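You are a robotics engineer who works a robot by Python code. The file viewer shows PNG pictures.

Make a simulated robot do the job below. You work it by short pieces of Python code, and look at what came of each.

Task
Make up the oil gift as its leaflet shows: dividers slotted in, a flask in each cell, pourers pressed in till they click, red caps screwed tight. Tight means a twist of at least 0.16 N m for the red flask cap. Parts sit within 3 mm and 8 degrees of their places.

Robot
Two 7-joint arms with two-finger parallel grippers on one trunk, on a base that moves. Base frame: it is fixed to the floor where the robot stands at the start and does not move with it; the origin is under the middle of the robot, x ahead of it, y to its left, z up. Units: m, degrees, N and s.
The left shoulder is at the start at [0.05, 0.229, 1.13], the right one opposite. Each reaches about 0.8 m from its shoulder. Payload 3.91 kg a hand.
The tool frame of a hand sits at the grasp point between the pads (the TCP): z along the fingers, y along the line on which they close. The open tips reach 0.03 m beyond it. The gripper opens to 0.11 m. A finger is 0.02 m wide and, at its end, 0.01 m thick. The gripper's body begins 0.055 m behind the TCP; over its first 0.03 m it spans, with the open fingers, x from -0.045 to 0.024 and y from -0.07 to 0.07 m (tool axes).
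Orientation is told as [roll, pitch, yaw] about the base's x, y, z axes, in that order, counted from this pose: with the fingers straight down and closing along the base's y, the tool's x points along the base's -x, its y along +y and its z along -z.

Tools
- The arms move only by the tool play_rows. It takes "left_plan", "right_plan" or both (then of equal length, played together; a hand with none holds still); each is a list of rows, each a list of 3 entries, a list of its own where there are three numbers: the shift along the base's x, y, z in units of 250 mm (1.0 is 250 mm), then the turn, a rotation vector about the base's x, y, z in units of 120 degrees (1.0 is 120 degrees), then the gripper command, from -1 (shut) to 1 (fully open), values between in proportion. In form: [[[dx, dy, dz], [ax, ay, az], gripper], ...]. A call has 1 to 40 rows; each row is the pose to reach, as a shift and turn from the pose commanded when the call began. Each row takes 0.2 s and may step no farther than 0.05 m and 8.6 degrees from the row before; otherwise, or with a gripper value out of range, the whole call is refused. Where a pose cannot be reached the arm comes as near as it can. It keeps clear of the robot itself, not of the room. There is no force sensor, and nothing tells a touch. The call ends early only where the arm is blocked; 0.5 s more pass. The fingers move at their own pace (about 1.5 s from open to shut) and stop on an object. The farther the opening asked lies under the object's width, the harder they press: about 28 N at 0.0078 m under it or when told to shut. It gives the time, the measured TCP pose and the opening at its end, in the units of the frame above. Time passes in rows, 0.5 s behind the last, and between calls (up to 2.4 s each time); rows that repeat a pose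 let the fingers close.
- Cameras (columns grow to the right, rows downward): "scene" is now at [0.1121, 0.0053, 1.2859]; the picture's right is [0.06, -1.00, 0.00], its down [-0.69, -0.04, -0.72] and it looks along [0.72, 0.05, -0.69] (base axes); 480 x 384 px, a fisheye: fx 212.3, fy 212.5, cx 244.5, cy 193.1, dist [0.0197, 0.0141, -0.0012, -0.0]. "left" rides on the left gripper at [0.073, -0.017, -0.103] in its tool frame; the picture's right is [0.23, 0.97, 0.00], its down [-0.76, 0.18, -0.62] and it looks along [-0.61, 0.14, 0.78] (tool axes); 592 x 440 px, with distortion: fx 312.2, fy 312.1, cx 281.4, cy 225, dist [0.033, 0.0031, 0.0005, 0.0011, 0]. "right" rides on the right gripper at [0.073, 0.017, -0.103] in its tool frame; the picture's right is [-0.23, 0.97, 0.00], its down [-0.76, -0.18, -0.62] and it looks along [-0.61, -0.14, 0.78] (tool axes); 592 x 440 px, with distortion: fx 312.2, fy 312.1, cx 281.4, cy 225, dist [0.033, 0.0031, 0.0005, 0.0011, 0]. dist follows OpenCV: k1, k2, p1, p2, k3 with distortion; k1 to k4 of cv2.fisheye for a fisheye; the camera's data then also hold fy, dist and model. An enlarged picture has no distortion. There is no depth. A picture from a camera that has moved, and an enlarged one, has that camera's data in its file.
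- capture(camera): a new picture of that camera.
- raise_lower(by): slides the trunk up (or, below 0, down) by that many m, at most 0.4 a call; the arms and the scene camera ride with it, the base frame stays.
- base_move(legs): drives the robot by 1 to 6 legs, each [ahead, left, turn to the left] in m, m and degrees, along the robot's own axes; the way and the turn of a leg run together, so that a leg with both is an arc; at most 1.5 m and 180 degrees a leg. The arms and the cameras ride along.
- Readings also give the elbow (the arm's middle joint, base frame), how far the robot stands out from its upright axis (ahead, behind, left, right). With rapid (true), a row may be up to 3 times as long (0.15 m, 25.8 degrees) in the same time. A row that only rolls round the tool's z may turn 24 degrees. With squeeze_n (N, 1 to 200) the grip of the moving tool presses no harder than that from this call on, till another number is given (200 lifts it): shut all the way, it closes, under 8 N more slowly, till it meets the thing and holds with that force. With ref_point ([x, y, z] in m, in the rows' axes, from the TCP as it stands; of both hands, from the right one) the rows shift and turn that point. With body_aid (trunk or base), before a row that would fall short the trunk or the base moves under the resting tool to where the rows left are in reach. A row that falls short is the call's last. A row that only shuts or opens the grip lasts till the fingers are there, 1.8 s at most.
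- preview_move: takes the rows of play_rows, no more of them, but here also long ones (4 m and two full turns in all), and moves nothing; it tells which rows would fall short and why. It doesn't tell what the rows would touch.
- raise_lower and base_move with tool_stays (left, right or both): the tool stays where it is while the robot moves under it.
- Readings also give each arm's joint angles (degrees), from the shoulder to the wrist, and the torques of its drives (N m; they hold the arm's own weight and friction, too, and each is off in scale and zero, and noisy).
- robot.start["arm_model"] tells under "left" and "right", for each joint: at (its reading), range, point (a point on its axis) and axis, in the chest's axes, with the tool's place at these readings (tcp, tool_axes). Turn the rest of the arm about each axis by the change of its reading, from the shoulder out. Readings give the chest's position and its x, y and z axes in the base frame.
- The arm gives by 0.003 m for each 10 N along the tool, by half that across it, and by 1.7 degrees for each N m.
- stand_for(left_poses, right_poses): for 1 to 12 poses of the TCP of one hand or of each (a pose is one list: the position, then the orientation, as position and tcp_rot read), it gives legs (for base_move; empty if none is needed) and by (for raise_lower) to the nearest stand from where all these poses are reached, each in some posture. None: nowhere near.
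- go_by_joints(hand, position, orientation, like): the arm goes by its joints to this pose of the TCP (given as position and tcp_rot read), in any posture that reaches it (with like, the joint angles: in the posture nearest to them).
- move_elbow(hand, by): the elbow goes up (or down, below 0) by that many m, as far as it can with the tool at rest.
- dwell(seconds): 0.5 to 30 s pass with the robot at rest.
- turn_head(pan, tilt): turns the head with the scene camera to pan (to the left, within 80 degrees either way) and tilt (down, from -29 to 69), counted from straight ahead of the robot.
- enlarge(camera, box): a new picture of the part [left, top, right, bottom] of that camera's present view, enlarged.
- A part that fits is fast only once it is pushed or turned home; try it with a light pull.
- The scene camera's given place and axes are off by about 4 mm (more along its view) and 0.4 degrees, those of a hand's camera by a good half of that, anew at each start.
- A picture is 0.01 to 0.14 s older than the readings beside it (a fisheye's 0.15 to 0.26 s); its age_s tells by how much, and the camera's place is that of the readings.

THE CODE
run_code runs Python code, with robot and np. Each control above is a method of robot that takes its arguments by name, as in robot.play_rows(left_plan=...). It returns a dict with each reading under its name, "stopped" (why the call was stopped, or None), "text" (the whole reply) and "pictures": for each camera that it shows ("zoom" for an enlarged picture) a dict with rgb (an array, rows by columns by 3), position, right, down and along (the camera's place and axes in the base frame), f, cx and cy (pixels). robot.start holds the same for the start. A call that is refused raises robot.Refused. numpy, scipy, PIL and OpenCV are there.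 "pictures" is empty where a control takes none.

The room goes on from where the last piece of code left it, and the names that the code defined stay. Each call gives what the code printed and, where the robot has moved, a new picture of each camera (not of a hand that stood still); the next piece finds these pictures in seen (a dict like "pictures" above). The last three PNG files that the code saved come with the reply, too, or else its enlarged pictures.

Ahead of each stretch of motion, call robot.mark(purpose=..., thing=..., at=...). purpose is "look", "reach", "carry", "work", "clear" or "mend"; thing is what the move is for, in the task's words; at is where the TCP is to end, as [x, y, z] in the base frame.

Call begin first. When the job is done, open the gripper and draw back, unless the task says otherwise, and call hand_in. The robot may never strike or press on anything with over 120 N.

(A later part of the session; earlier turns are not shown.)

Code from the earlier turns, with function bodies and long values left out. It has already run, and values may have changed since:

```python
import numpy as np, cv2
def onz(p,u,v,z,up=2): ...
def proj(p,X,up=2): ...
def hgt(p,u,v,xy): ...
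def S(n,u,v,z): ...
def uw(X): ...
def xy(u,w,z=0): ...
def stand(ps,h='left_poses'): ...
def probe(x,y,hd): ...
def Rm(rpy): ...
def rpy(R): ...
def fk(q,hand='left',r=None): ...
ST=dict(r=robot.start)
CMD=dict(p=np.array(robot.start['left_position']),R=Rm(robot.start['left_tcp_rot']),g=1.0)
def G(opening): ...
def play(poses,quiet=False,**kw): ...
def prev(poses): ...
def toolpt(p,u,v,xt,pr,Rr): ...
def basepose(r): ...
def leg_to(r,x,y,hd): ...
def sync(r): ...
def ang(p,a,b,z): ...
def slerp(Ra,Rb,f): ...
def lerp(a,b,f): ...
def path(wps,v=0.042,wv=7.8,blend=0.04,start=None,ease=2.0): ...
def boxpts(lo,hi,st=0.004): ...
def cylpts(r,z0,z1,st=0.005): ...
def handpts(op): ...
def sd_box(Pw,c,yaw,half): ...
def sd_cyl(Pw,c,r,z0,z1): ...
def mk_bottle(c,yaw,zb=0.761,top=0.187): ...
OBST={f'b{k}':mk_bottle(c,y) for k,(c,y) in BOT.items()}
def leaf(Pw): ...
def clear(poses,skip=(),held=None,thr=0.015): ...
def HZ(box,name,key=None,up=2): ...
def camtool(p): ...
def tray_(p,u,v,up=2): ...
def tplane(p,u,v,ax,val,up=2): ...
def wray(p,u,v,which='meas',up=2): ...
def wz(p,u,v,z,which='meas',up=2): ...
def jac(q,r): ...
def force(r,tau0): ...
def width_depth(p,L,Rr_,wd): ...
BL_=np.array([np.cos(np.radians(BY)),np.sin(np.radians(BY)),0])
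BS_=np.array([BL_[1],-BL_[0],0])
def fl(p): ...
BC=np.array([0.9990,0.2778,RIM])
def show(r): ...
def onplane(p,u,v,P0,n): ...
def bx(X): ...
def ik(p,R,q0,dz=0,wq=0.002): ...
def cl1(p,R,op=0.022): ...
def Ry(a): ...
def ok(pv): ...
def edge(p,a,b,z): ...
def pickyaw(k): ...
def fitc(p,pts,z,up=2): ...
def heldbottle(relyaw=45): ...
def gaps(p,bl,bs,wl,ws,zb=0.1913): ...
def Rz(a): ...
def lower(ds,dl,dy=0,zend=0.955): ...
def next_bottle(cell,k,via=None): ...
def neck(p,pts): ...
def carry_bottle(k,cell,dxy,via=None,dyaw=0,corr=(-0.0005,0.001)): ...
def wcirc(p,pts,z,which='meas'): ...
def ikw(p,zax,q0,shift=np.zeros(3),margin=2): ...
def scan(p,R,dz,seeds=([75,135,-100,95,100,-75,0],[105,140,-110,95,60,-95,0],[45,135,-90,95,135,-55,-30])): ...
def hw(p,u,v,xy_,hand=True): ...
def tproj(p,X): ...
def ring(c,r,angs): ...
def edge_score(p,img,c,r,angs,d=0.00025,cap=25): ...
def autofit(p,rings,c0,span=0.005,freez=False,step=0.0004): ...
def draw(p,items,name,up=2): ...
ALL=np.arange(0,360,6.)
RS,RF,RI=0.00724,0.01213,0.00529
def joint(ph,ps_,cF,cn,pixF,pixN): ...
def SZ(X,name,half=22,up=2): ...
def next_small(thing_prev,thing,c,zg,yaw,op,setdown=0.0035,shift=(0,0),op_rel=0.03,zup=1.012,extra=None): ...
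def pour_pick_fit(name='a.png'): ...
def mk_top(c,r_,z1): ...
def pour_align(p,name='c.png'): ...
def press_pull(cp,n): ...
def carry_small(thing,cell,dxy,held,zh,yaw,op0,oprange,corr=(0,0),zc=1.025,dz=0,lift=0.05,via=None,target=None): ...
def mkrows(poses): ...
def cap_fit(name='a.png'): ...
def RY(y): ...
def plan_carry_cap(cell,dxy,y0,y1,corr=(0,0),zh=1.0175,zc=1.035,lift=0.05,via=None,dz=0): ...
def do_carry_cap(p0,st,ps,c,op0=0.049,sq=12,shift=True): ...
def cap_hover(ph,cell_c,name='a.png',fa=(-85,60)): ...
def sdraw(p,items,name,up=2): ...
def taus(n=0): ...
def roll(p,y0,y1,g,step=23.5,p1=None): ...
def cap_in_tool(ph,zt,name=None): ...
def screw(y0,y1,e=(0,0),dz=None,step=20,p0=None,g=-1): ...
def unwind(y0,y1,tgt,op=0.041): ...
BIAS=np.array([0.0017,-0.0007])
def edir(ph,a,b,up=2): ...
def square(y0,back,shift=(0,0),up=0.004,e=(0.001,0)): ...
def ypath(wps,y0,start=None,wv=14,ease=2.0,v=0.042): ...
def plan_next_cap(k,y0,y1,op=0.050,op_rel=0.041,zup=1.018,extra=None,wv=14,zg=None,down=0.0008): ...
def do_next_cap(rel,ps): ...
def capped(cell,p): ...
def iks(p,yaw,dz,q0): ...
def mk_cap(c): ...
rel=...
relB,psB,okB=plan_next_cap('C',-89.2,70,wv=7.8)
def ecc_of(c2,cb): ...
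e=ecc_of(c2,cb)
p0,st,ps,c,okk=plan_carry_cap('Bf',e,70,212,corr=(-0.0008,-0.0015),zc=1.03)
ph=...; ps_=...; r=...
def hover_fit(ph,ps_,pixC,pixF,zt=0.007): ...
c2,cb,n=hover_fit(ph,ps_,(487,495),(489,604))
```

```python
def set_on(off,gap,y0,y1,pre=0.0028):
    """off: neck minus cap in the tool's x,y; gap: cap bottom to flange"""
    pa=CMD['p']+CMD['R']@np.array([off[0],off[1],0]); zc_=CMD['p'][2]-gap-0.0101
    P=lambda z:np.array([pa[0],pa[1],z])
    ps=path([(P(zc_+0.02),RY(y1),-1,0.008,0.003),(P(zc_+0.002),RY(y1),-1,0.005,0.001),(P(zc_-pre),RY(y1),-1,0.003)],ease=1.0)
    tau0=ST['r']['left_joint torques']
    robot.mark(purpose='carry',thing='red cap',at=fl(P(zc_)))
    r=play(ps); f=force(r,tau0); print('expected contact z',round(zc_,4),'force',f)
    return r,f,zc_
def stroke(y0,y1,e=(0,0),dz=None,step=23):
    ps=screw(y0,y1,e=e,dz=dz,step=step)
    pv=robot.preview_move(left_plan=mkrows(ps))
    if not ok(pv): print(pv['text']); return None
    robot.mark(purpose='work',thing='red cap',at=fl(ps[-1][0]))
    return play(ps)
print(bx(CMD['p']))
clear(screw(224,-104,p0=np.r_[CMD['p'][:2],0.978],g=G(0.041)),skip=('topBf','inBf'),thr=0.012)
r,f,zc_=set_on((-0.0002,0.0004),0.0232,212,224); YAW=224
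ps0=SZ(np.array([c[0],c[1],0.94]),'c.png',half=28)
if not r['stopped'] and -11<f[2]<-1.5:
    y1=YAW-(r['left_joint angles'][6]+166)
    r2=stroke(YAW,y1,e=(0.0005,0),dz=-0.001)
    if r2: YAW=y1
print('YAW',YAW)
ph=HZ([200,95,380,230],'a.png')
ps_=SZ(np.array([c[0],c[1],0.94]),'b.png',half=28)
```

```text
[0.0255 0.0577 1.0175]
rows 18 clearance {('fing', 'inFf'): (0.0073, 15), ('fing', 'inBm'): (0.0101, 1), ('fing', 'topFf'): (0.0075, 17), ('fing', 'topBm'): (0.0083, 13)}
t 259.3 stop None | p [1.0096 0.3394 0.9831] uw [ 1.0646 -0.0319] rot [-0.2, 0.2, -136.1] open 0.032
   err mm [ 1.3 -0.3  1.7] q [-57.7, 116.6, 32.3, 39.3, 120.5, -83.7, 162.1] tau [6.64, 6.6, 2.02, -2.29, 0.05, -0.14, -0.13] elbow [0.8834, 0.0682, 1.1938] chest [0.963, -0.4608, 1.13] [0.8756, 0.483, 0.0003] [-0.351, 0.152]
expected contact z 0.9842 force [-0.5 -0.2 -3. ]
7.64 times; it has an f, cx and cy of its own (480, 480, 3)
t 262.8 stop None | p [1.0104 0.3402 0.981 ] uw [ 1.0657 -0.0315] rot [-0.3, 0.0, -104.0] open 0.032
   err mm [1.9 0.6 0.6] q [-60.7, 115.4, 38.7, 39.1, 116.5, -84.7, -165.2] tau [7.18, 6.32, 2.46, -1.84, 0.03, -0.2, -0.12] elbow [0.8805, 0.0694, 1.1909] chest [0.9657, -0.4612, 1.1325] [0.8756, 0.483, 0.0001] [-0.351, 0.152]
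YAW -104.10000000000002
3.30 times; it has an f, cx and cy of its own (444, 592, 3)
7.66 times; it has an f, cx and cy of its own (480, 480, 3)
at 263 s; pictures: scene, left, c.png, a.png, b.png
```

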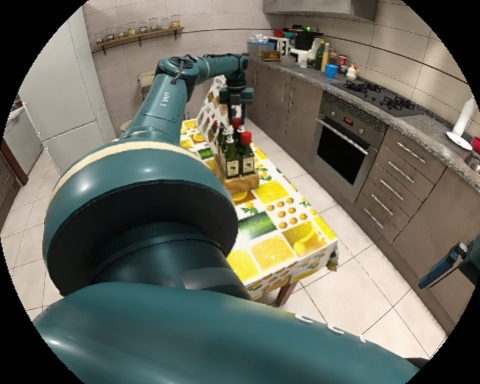

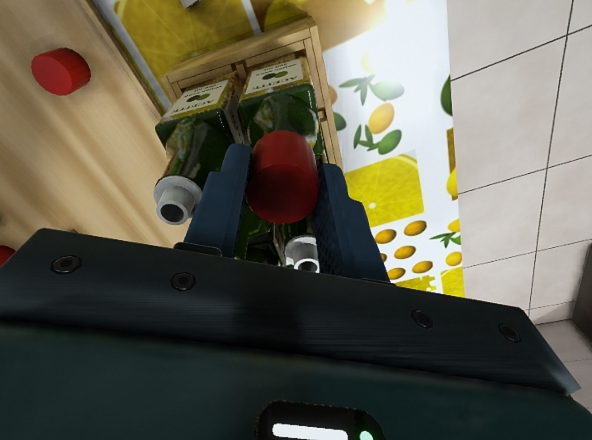

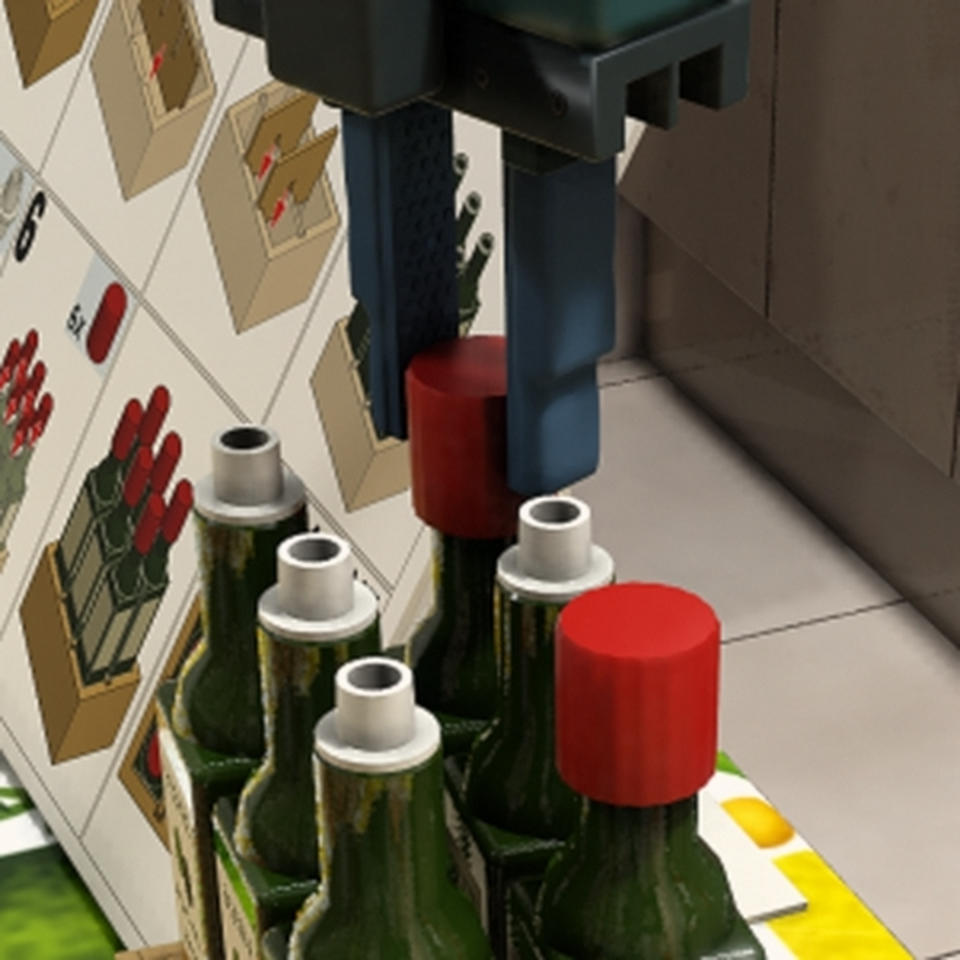

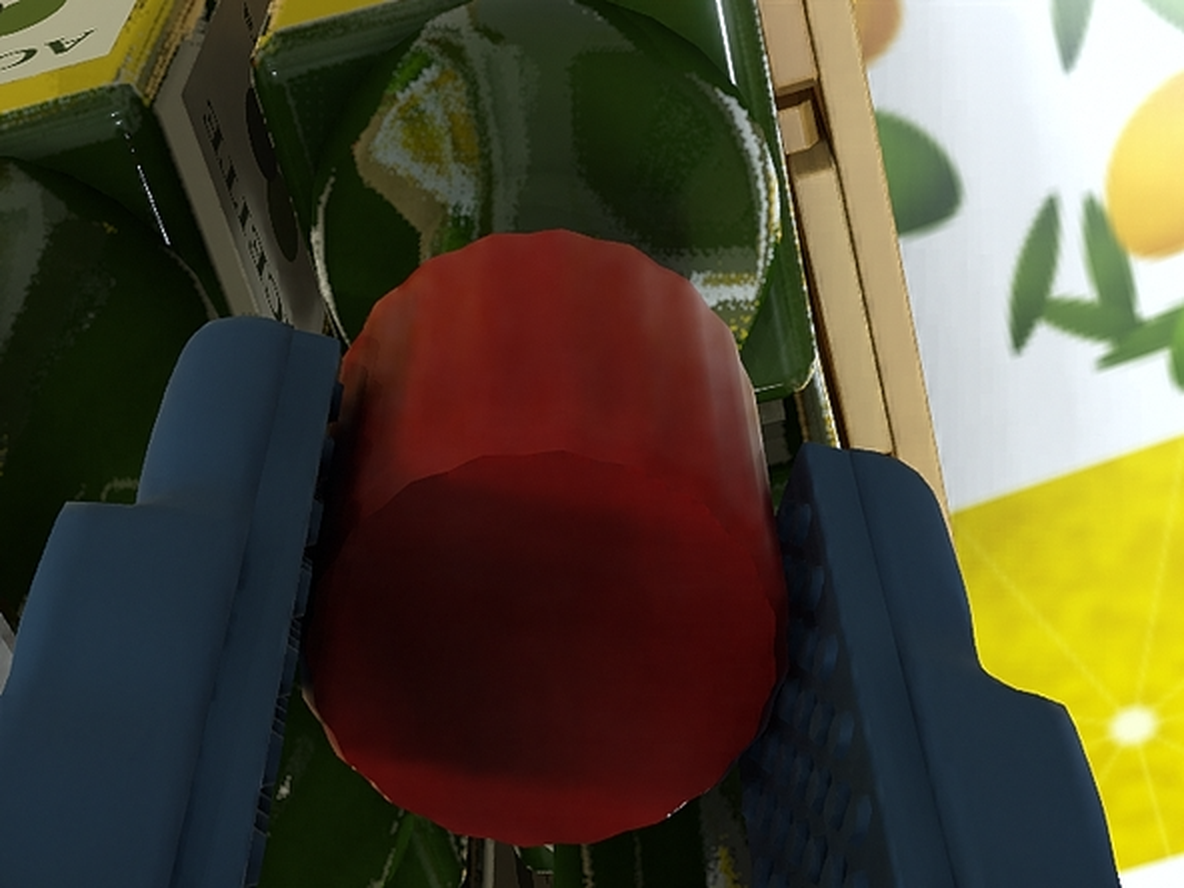

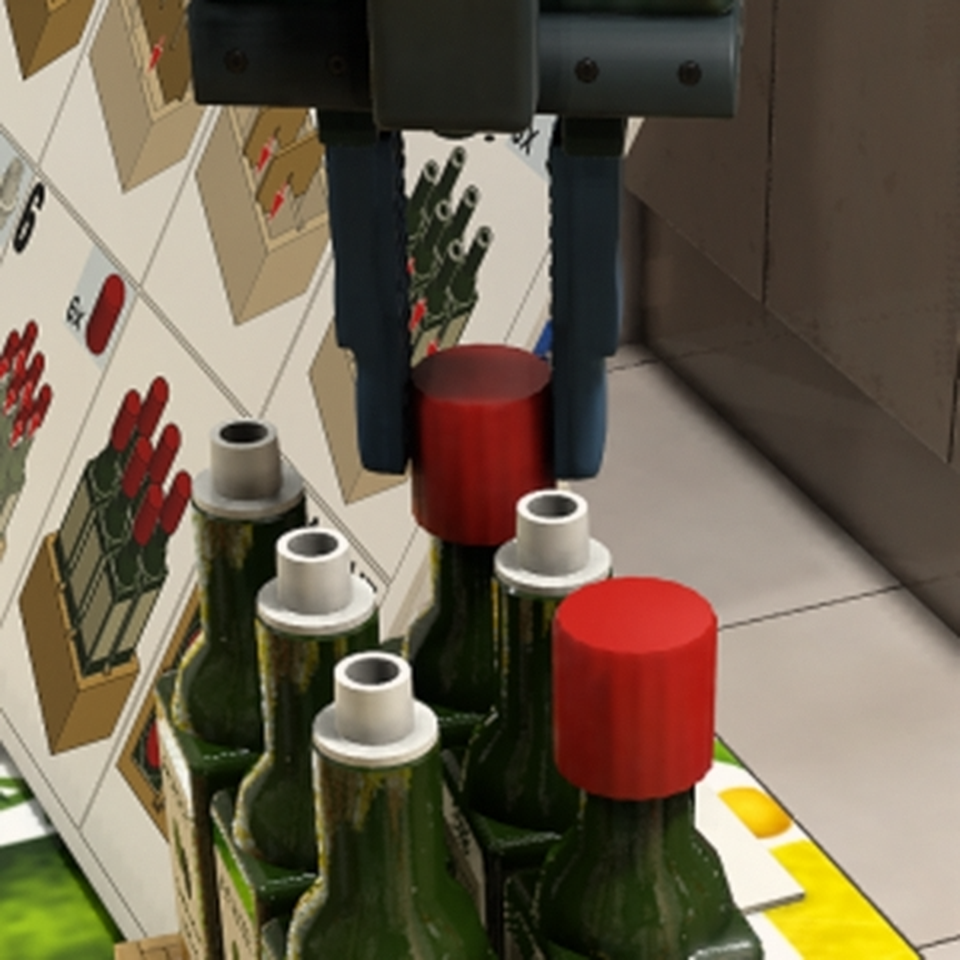

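```python
def regrip(y1,op=0.041,recentre=True,dz=0,cell=None):
    global YAW
    tgt=CMD['p']+[0,0,dz]
    if recentre:
        ph=HZ([200,95,380,230],'c.png'); c2,cb=cap_in_tool(ph,0.005); e=ecc_of(c2,cb)
        tgt=tgt+CMD['R']@np.array([e[0],0,0])
    ps=unwind(YAW,y1,tgt,op)
    clear(ps,skip=('top'+cell,'in'+cell),thr=0.005)
    pv=robot.preview_move(left_plan=mkrows(ps))
    if not ok(pv): print(pv['text']); return None,None
    robot.mark(purpose='work',thing='red cap',at=fl(tgt))
    r=play(ps); YAW=y1
    ph=HZ([200,95,380,230],'c.png'); c2,cb=cap_in_tool(ph,0.005); e=ecc_of(c2,cb); print('ecc',e.round(4))
    if r['stopped'] or not 0.029<r['left_opening']<0.034: return None,None
    return r,(float(e[0]),0)
TOT=328.1
r,e=regrip(222,cell='Bf')
if r:
    y1=YAW-(r['left_joint angles'][6]+166)
    r2=stroke(YAW,y1,e=e)
    if r2: TOT+=YAW-y1; YAW=y1
print('YAW',YAW,'TOT',TOT)
ph=HZ([200,95,380,230],'a.png')
ps_=SZ(np.array([c[0],c[1],0.94]),'b.png',half=28)
```

```text
3.30 times; it has an f, cx and cy of its own (444, 592, 3)
top [ 0.0033 -0.0013  0.005 ] 14.1 free [ 0.0023 -0.0011  0.0064] 15.7 bottom [ 0.0021 -0.0007  0.0379] 24.0
rows 17 clearance ok
t 267.2 stop None | p [1.0099 0.3405 0.9805] uw [ 1.0653 -0.031 ] rot [0.1, -0.1, -137.9] open 0.032
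   err mm [1.3 0.4 0.1] q [-53.6, 123.3, 7.5, 38.9, 142.6, -78.0, 154.9] tau [9.08, 7.84, 1.77, -4.16, -0.09, -0.05, -0.14] elbow [0.9047, 0.0633, 1.2163] chest [0.9653, -0.4614, 1.1313] [0.8756, 0.483, 0.0] [-0.351, 0.152]
3.30 times; it has an f, cx and cy of its own (444, 592, 3)
top [ 0.0041 -0.0011  0.005 ] 18.5 free [ 0.0037 -0.001   0.0058] 19.1 bottom [ 0.0032 -0.0008  0.0373] 24.7
ecc [ 0.0017 -0.0002]
t 270.8 stop None | p [1.0105 0.3402 0.9789] uw [ 1.0658 -0.0315] rot [-0.1, 0.0, -99.0] open 0.0318
   err mm [0.8 0.7 1.2] q [-60.9, 115.3, 39.4, 39.3, 115.9, -84.9, -159.9] tau [7.72, 7.46, 2.99, -1.94, 0.28, 0.2, -0.07] elbow [0.8802, 0.0696, 1.1856] chest [0.9636, -0.4604, 1.1306] [0.8756, 0.483, 0.0003] [-0.351, 0.152]
YAW -98.89999999999998 TOT 649.0
3.30 times; it has an f, cx and cy of its own (444, 592, 3)
7.64 times; it has an f, cx and cy of its own (480, 480, 3)
at 271 s; pictures: scene, left, c.png, a.png, b.png
```

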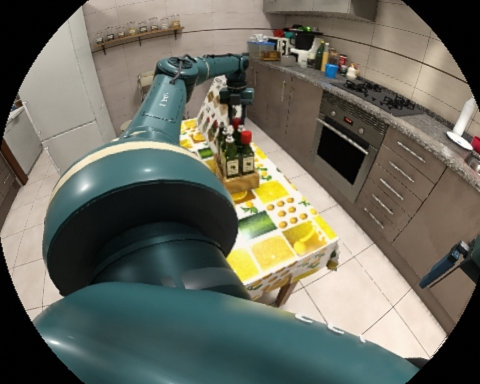

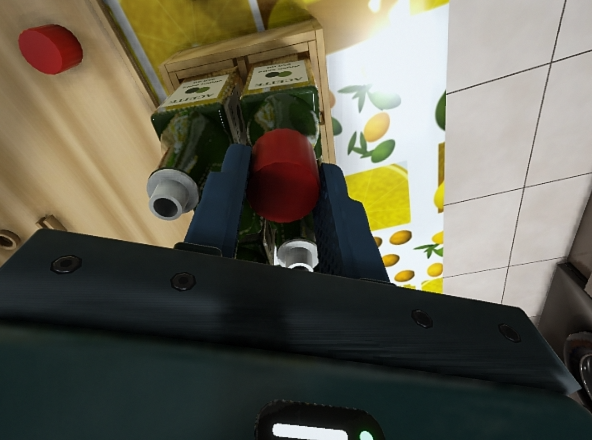

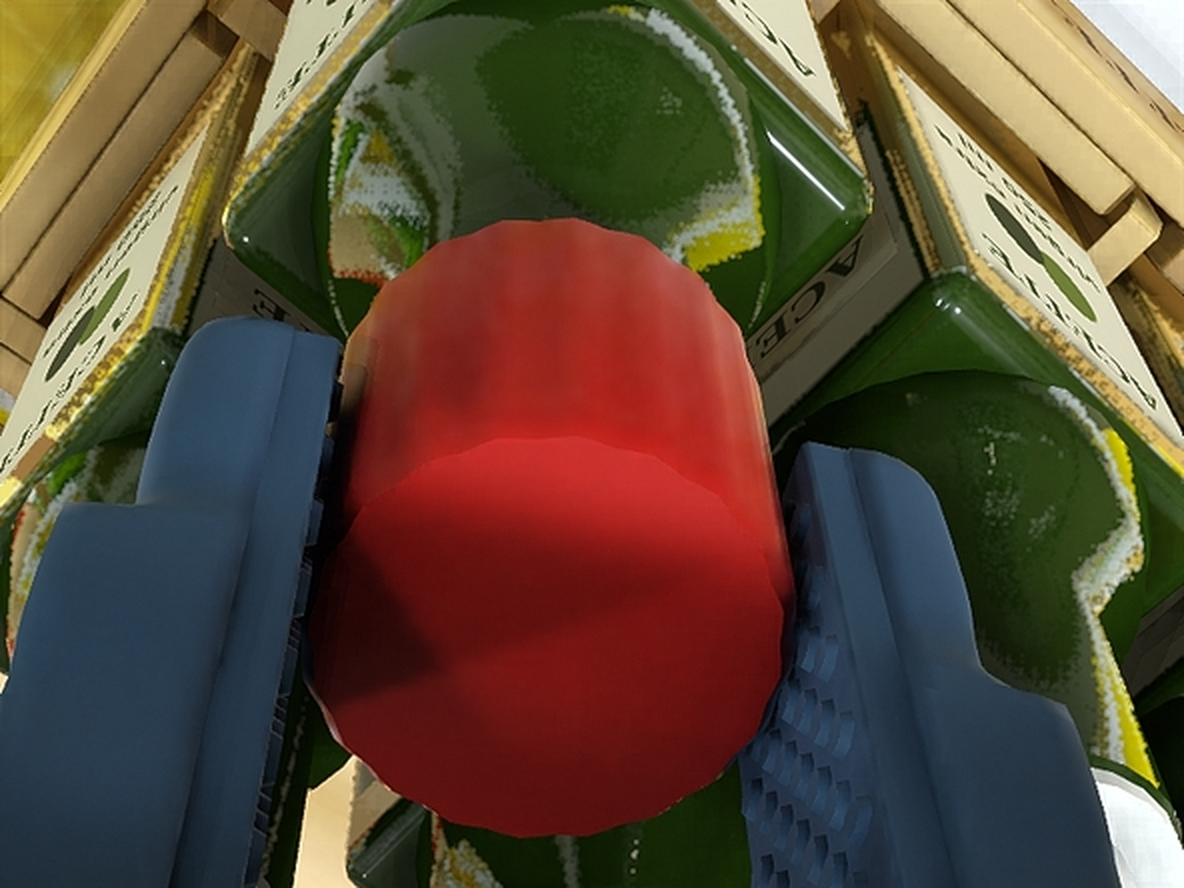

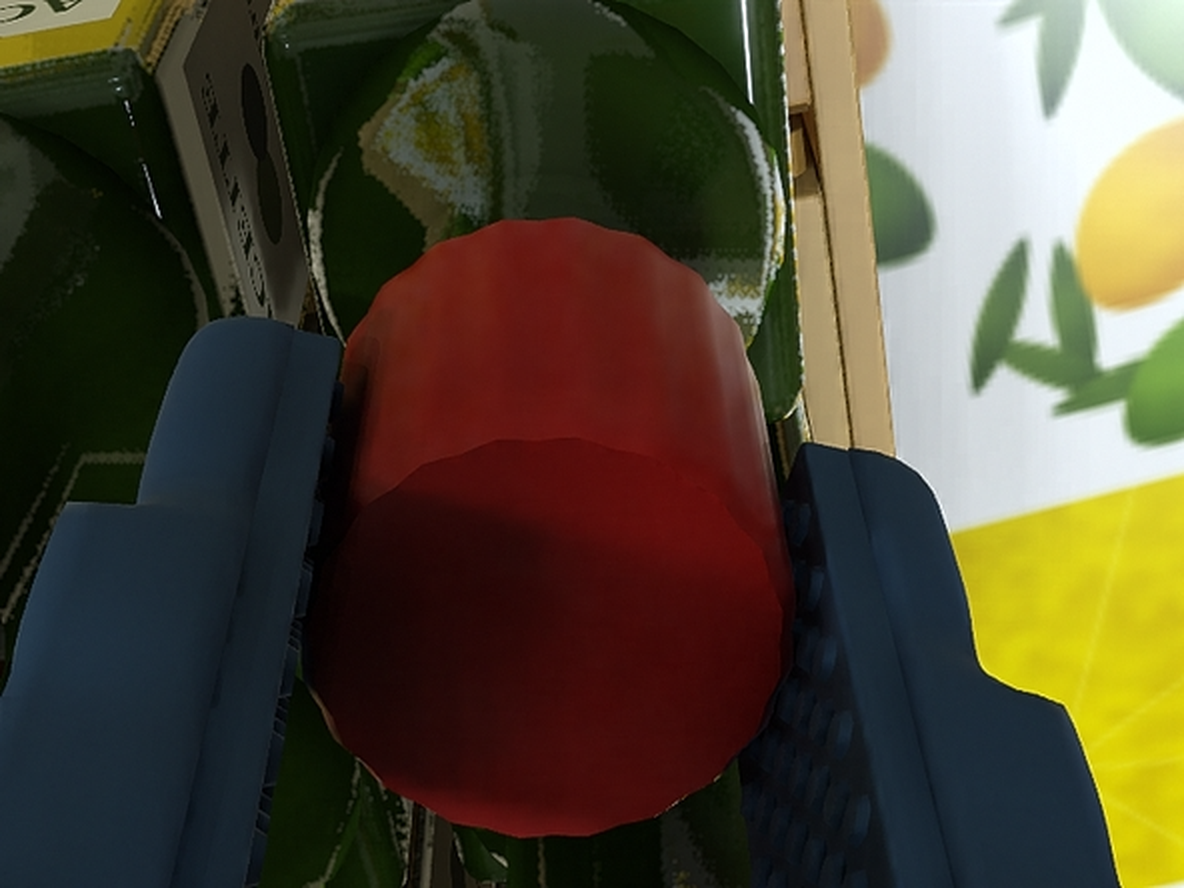

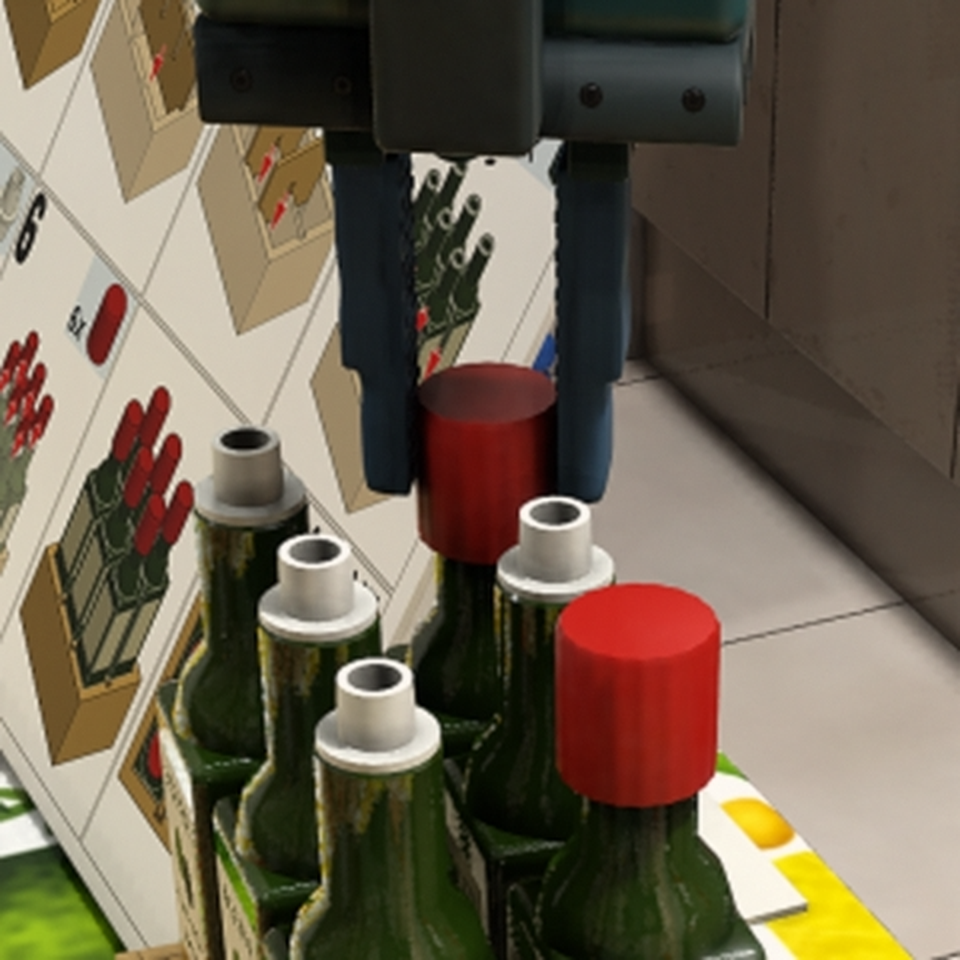

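```python
r,e=regrip(45,cell='Bf')
if r:
    y1=YAW-85
    r2=stroke(YAW,y1,e=e,step=15)
    if r2: TOT+=YAW-y1; YAW=y1
print('YAW',YAW,'TOT',TOT)
ph=HZ([200,95,380,230],'a.png')
ps_=SZ(np.array([c[0],c[1],0.94]),'b.png',half=28)
```

```text
3.30 times; it has an f, cx and cy of its own (444, 592, 3)
top [ 0.004  -0.0012  0.005 ] 16.0 free [ 0.0035 -0.0011  0.0058] 16.8 bottom [ 0.0033 -0.0007  0.0373] 23.9
rows 10 clearance ok
t 273.9 stop None | p [1.0118 0.3416 0.9776] uw [ 1.0675 -0.0306] rot [0.0, -0.1, 45.3] open 0.0317
   err mm [ 1.9  0.4 -0.1] q [-58.2, 118.4, 26.9, 38.0, 126.3, -81.9, -18.3] tau [9.27, 7.38, 2.05, -2.87, -0.09, 0.02, -0.03] elbow [0.89, 0.0672, 1.1958] chest [0.9641, -0.4606, 1.1296] [0.8756, 0.483, 0.0] [-0.351, 0.152]
3.30 times; it has an f, cx and cy of its own (444, 592, 3)
top [ 0.005 -0.001  0.005] 19.0 free [ 0.005  -0.001   0.0051] 19.0 bottom [ 0.0048 -0.0008  0.0366] 21.4
ecc [ 0.0032 -0.0002]
t 276.4 stop None | p [1.0113 0.3385 0.9768] uw [ 1.0659 -0.0334] rot [0.2, 0.2, -39.1] open 0.0317
   err mm [ 1.2  1.6 -0.2] q [-58.4, 115.6, 34.4, 41.1, 118.5, -83.2, -99.7] tau [8.28, 8.05, 3.03, -0.6, 0.57, -0.67, -0.51] elbow [0.8802, 0.0681, 1.1898] chest [0.9638, -0.4604, 1.1296] [0.8755, 0.4832, 0.0002] [-0.351, 0.152]
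YAW -40 TOT 734.0
3.30 times; it has an f, cx and cy of its own (444, 592, 3)
7.64 times; it has an f, cx and cy of its own (480, 480, 3)
at 276 s; pictures: scene, left, c.png, a.png, b.png
```

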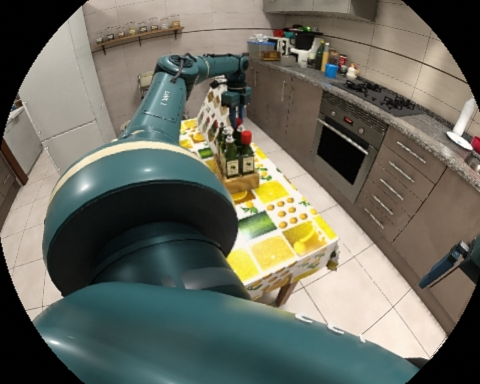

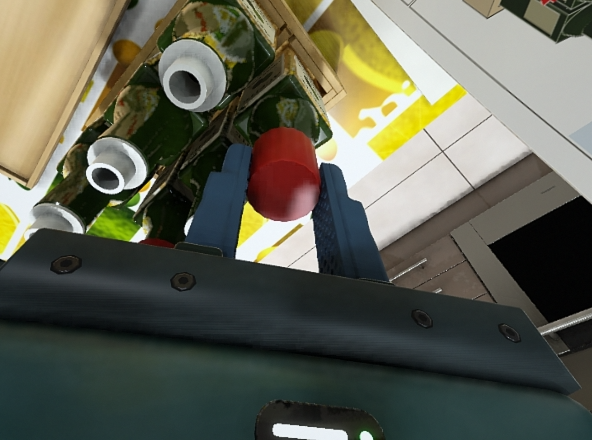

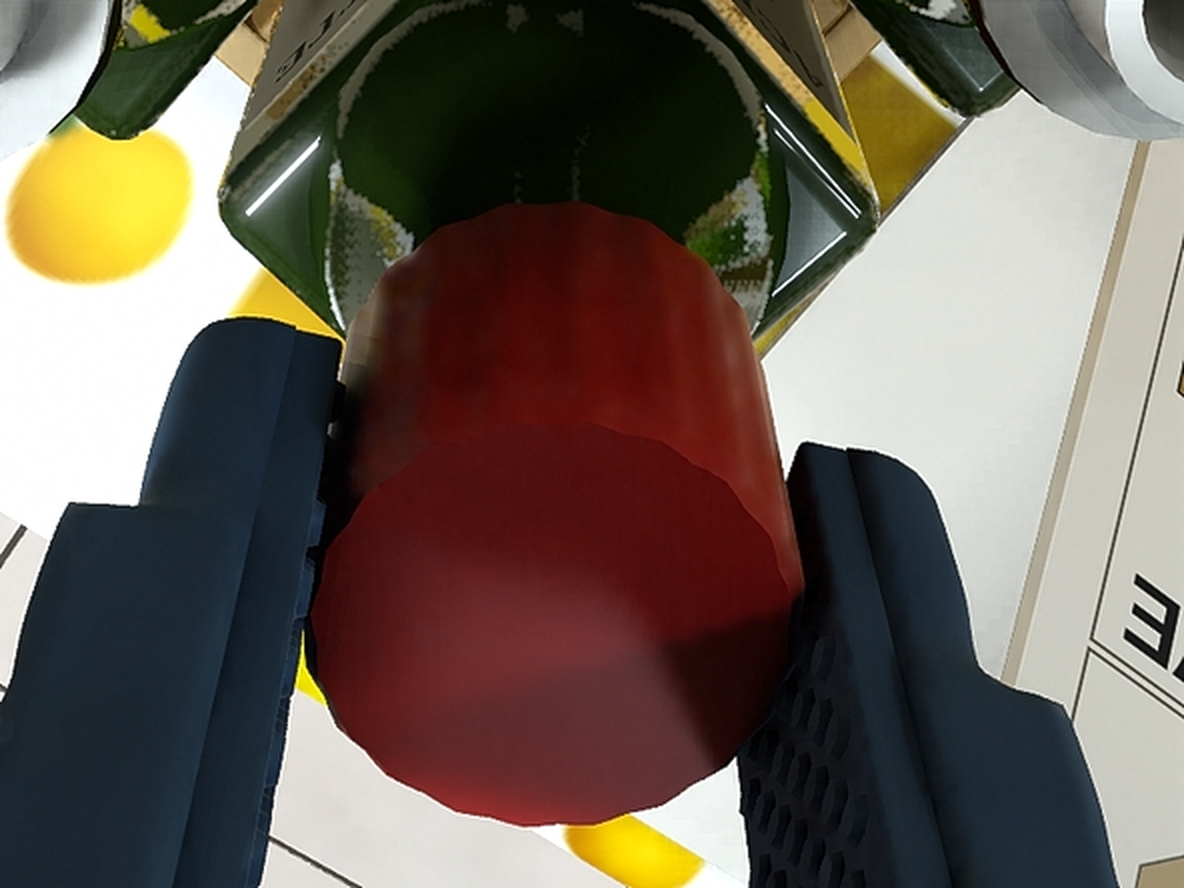

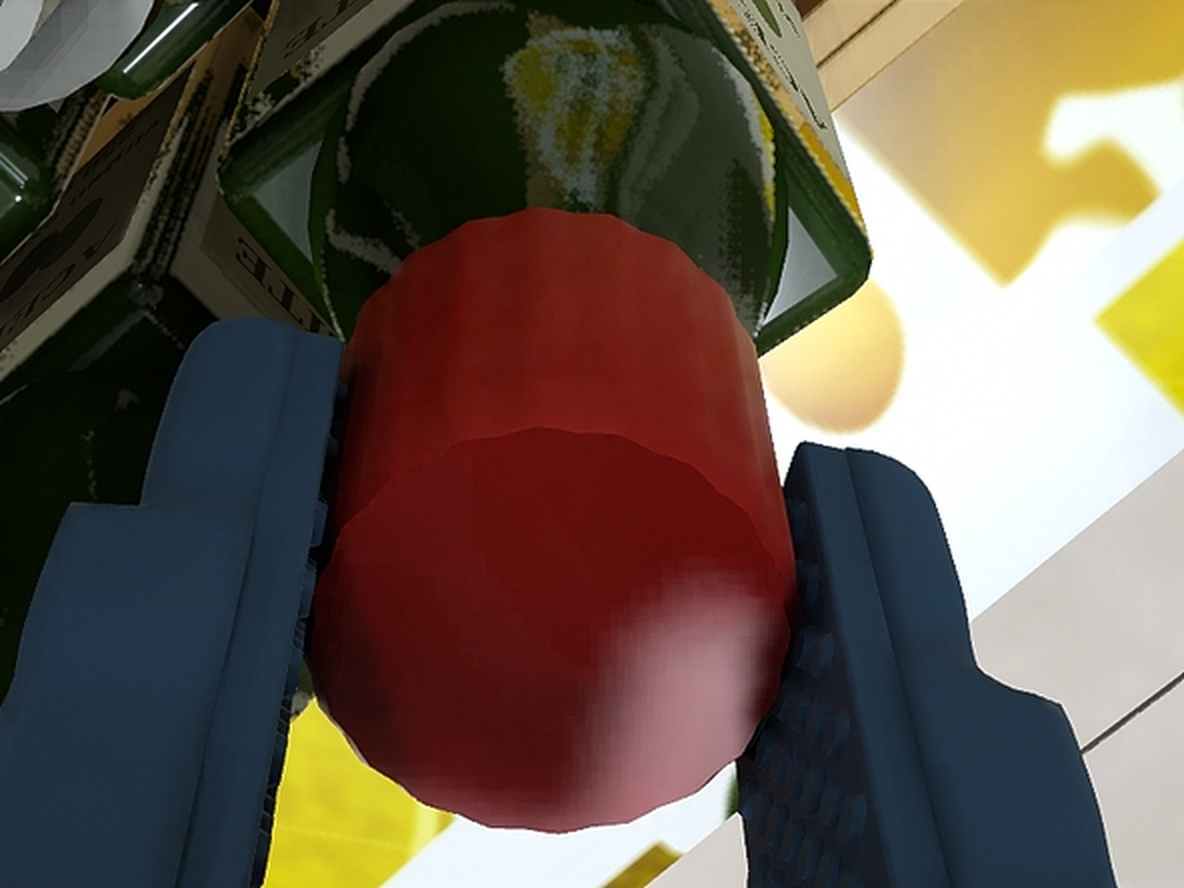

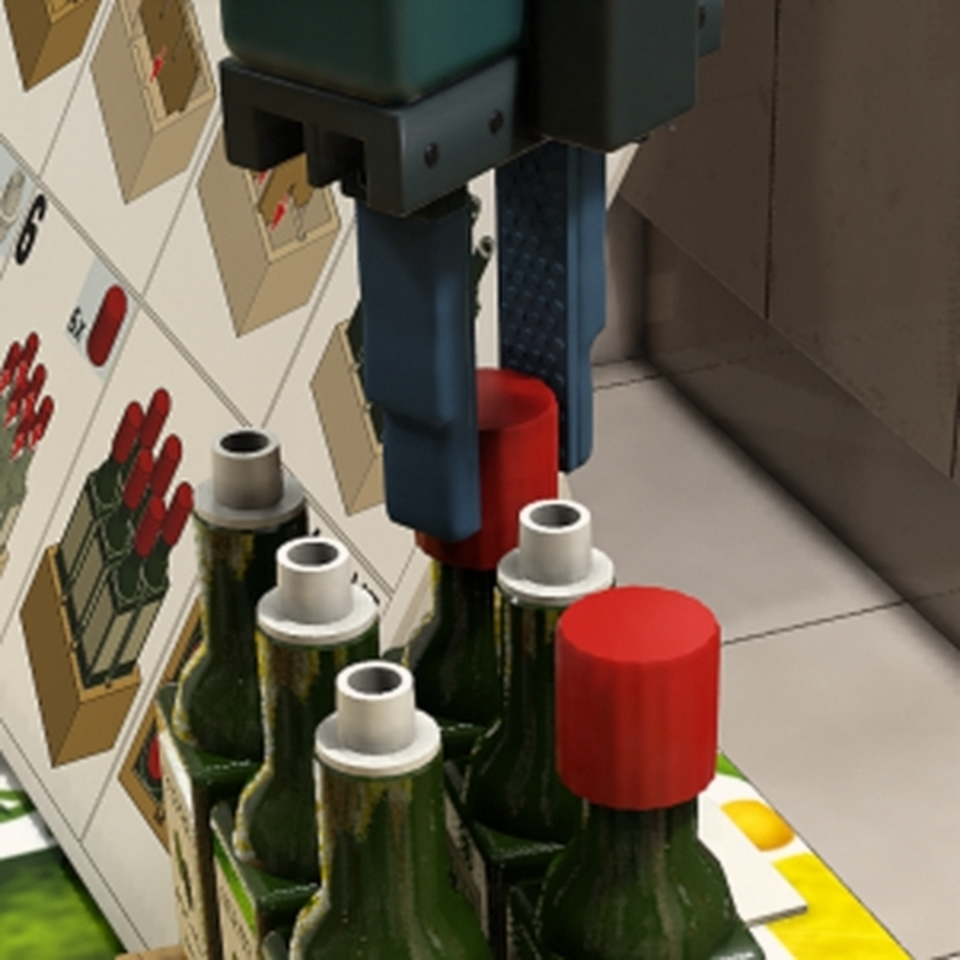

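```python
BIAS=np.array([0.003,-0.0008])
def side(r):
    J=jac(r['left_joint angles'],r); t=np.array(r['left_joint torques'])
    A=J[:2,4:6].T; return np.linalg.solve(A,t[4:6]-np.array([0.03,-0.02]))
f=side(r2); print('force on the flask',f.round(1),'s,l',round(f@BS_[:2],1),round(f@BL_[:2],1))
c2,cb=cap_in_tool(ph,0.005); e=ecc_of(c2,cb); ax=CMD['p']+CMD['R']@np.r_[e,0]; print('ecc',e,'axis',bx(ax))
print('edges',edir(ph,(232,147),(415,0)),edir(ph,(700,0),(868,235)),edir(ph,(862,285),(762,352)),edir(ph,(222,195),(325,315)),'box',edir(ph,(832,110),(965,0)))
pw=HZ([130,0,430,225],'a.png')
```

```text
force on the flask [ 0.8 -4.4] s,l -0.4 -4.4
top [ 0.0045 -0.001   0.005 ] 19.6 free [ 0.0044 -0.001   0.0052] 19.7 bottom [ 0.0042 -0.0007  0.0367] 23.6
ecc [ 0.0013 -0.0001] axis [0.0257 0.0551 0.977 ]
edges -4.5 -2.9 -4.3 -4.6 box 0.2
1.99 times; it has an f, cx and cy of its own (444, 592, 3)
at 276 s; pictures: a.png
```

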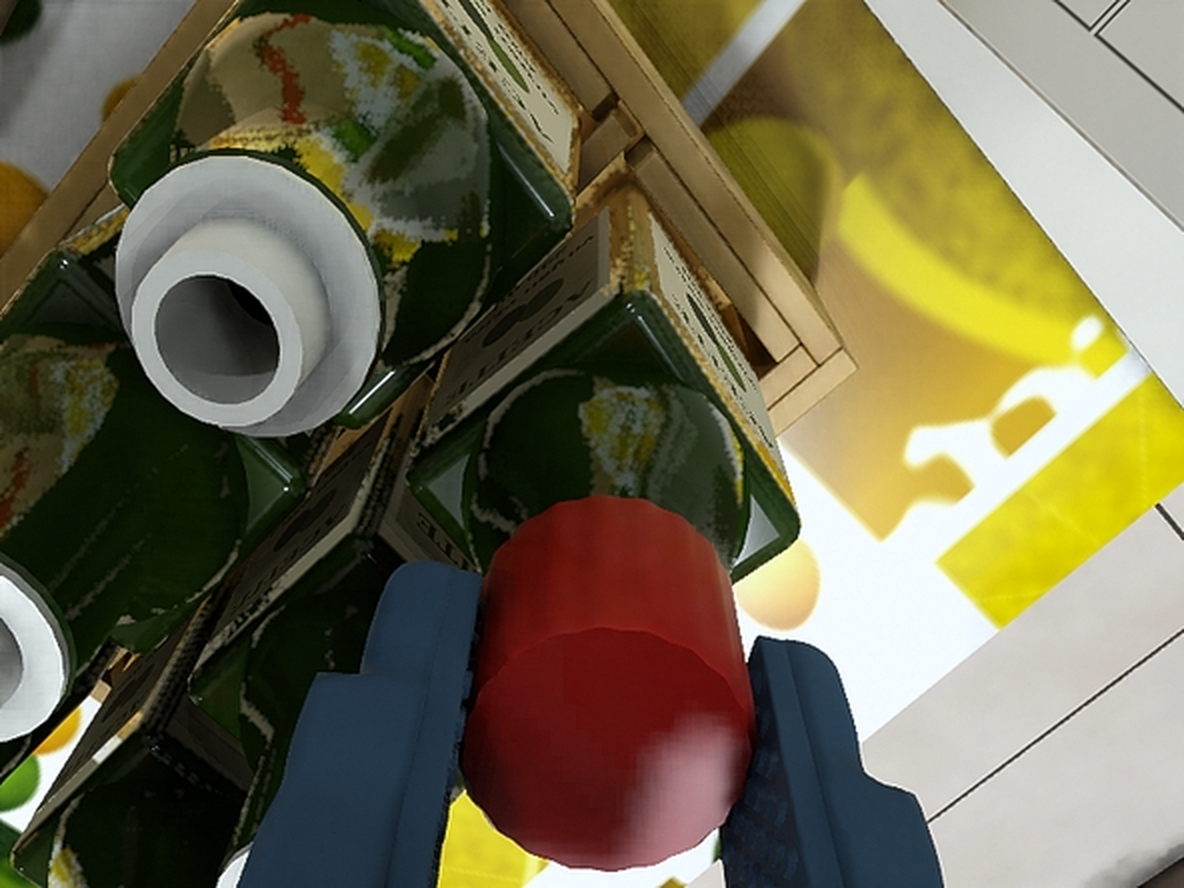

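```python
robot.mark(purpose='work',thing='red cap',at=fl(CMD['p']))
r=play(square(YAW,5.2,shift=(-0.0003,0.0012),e=(0.0013,0))); YAW+=5.2
print('side',side(r).round(1))
pw=HZ([130,0,430,225],'a.png')
ps_=SZ(np.array([c[0],c[1],0.92]),'b.png',half=32)
capped('Bf',CMD['p']+CMD['R']@np.array([0.0013,0,0])); OBST.pop('capE')
rel,ps,okk=plan_next_cap('E',YAW,90,wv=7.8)
print(okk,len(rel),len(ps))
```

```text
t 278.3 stop None | p [1.0107 0.3387 0.9769] uw [ 1.0654 -0.033 ] rot [-0.2, 0.0, -34.8] open 0.0317
   err mm [ 1.1  0.6 -0.1] q [-59.3, 116.1, 34.5, 39.6, 119.6, -83.8, -96.2] tau [9.13, 8.27, 3.0, -2.91, -0.17, 0.09, -0.02] elbow [0.8816, 0.0667, 1.1908] chest [0.9641, -0.4604, 1.1296] [0.8756, 0.483, -0.0002] [-0.351, 0.152]
side [-0.7  1. ]
1.99 times; it has an f, cx and cy of its own (444, 592, 3)
6.76 times; it has an f, cx and cy of its own (480, 480, 3)
rows 21 clearance {('fing', 'topBf'): (0.0144, 1)}
every row is in reach
True 3 21
at 278 s; pictures: scene, left, a.png, b.png
```

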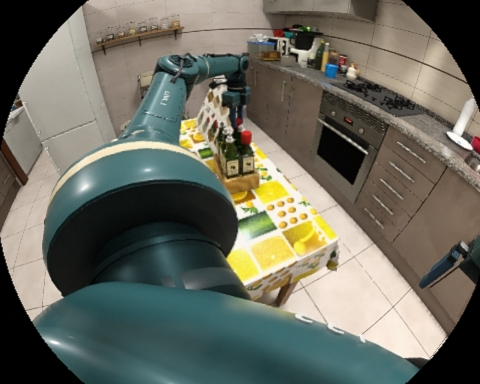

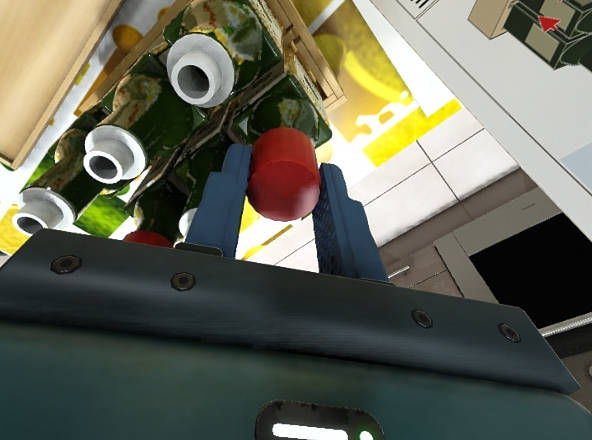

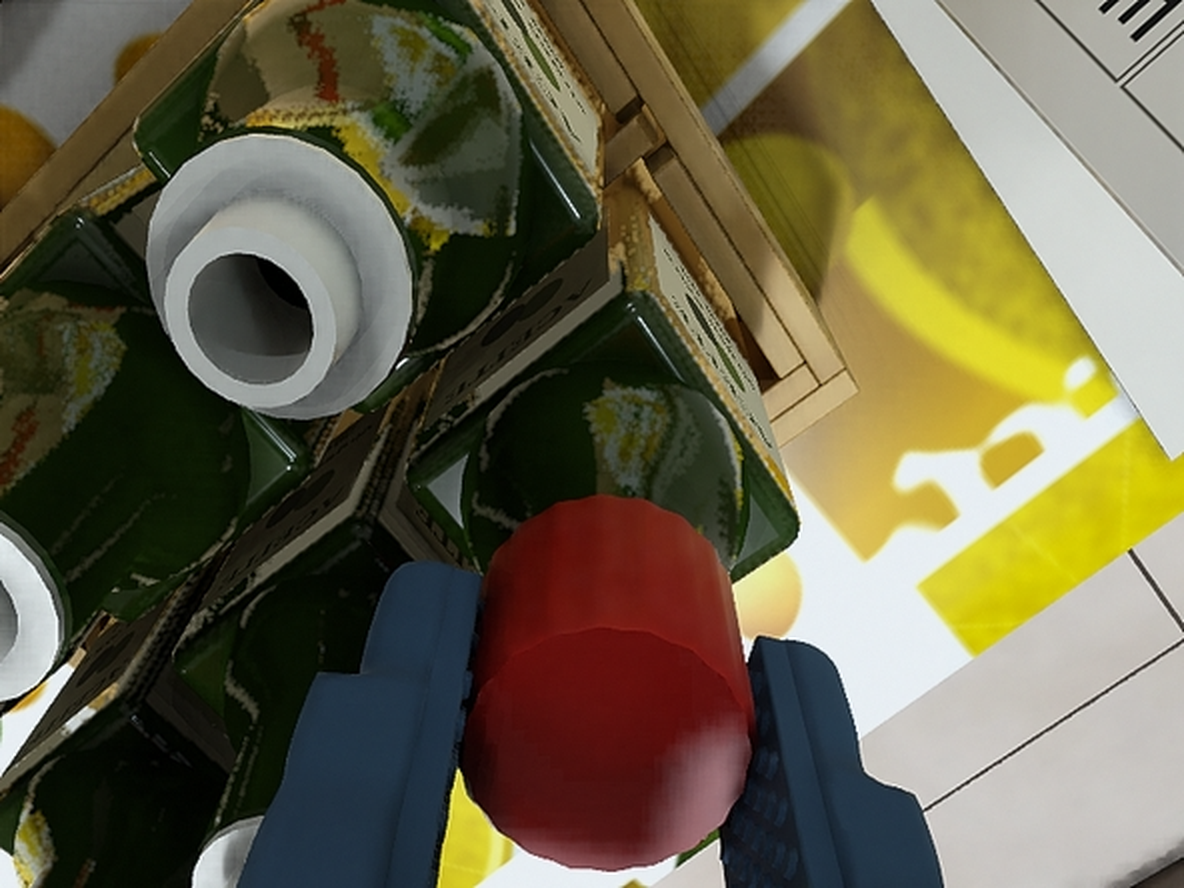

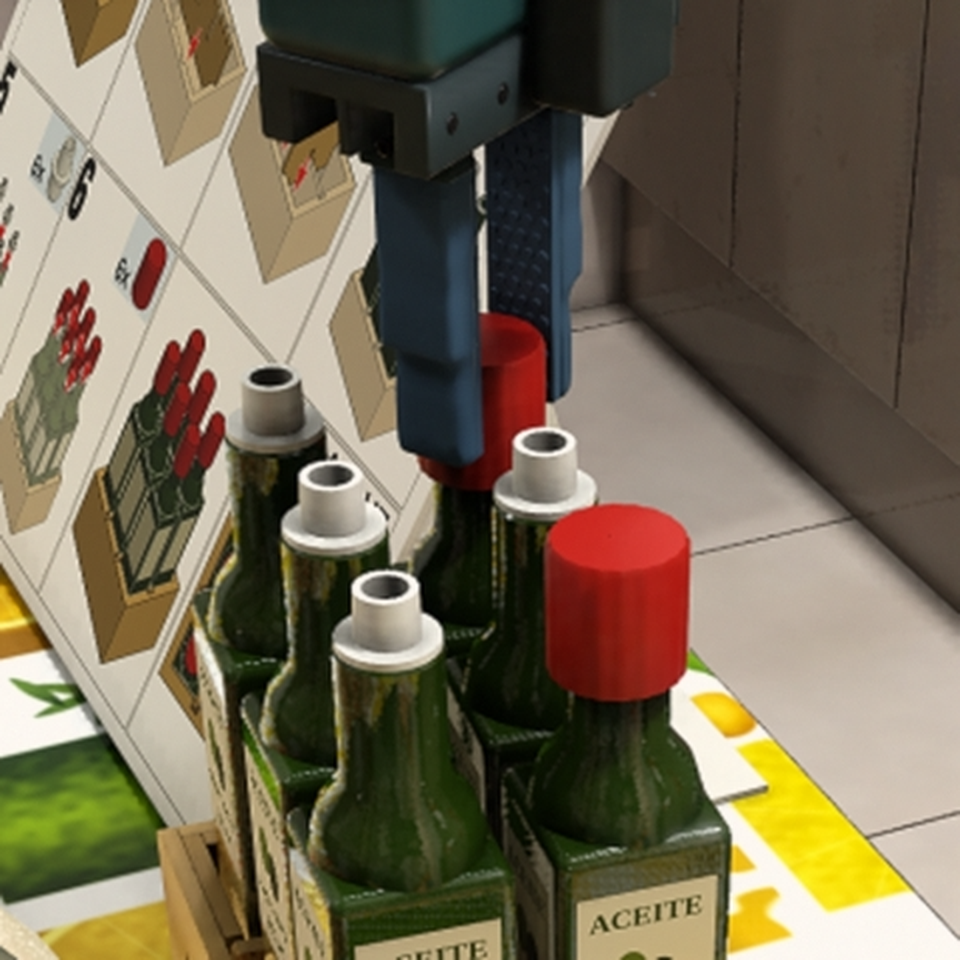

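```python
r=do_next_cap(rel,ps); YAW=90
ph=HZ([200,95,380,230],'a.png')
c2,cb=cap_in_tool(ph,r['left_position'][2]-0.7925,'a.png')
ps_=SZ(np.array([BC[0],BC[1],0.89]),'b.png',half=40)
e=ecc_of(c2,cb); print(e)
```

```text
t 284.3 stop None | p [0.6141 0.1039 0.7995] uw [ 0.612  -0.1156] rot [-0.2, 0.2, 90.2] open 0.05
   err mm [ 0.9 -0.8 -1. ] q [-44.8, 26.7, 82.9, 88.4, 49.2, -102.5, -5.5] tau [-6.64, 7.79, 4.06, 4.44, 0.05, -0.07, -0.07] elbow [0.6575, -0.1852, 0.9387] chest [0.964, -0.4606, 1.13] [0.8756, 0.4831, 0.0] [-0.351, 0.152]
3.30 times; it has an f, cx and cy of its own (444, 592, 3)
top [ 0.002 -0.001  0.007] 20.2 free [ 0.002  -0.001   0.0071] 20.2 bottom [ 0.0016 -0.0008  0.0386] 21.4
5.57 times; it has an f, cx and cy of its own (480, 480, 3)
[-0.0012 -0.0001]
at 284 s; pictures: scene, left, a.png, b.png
```

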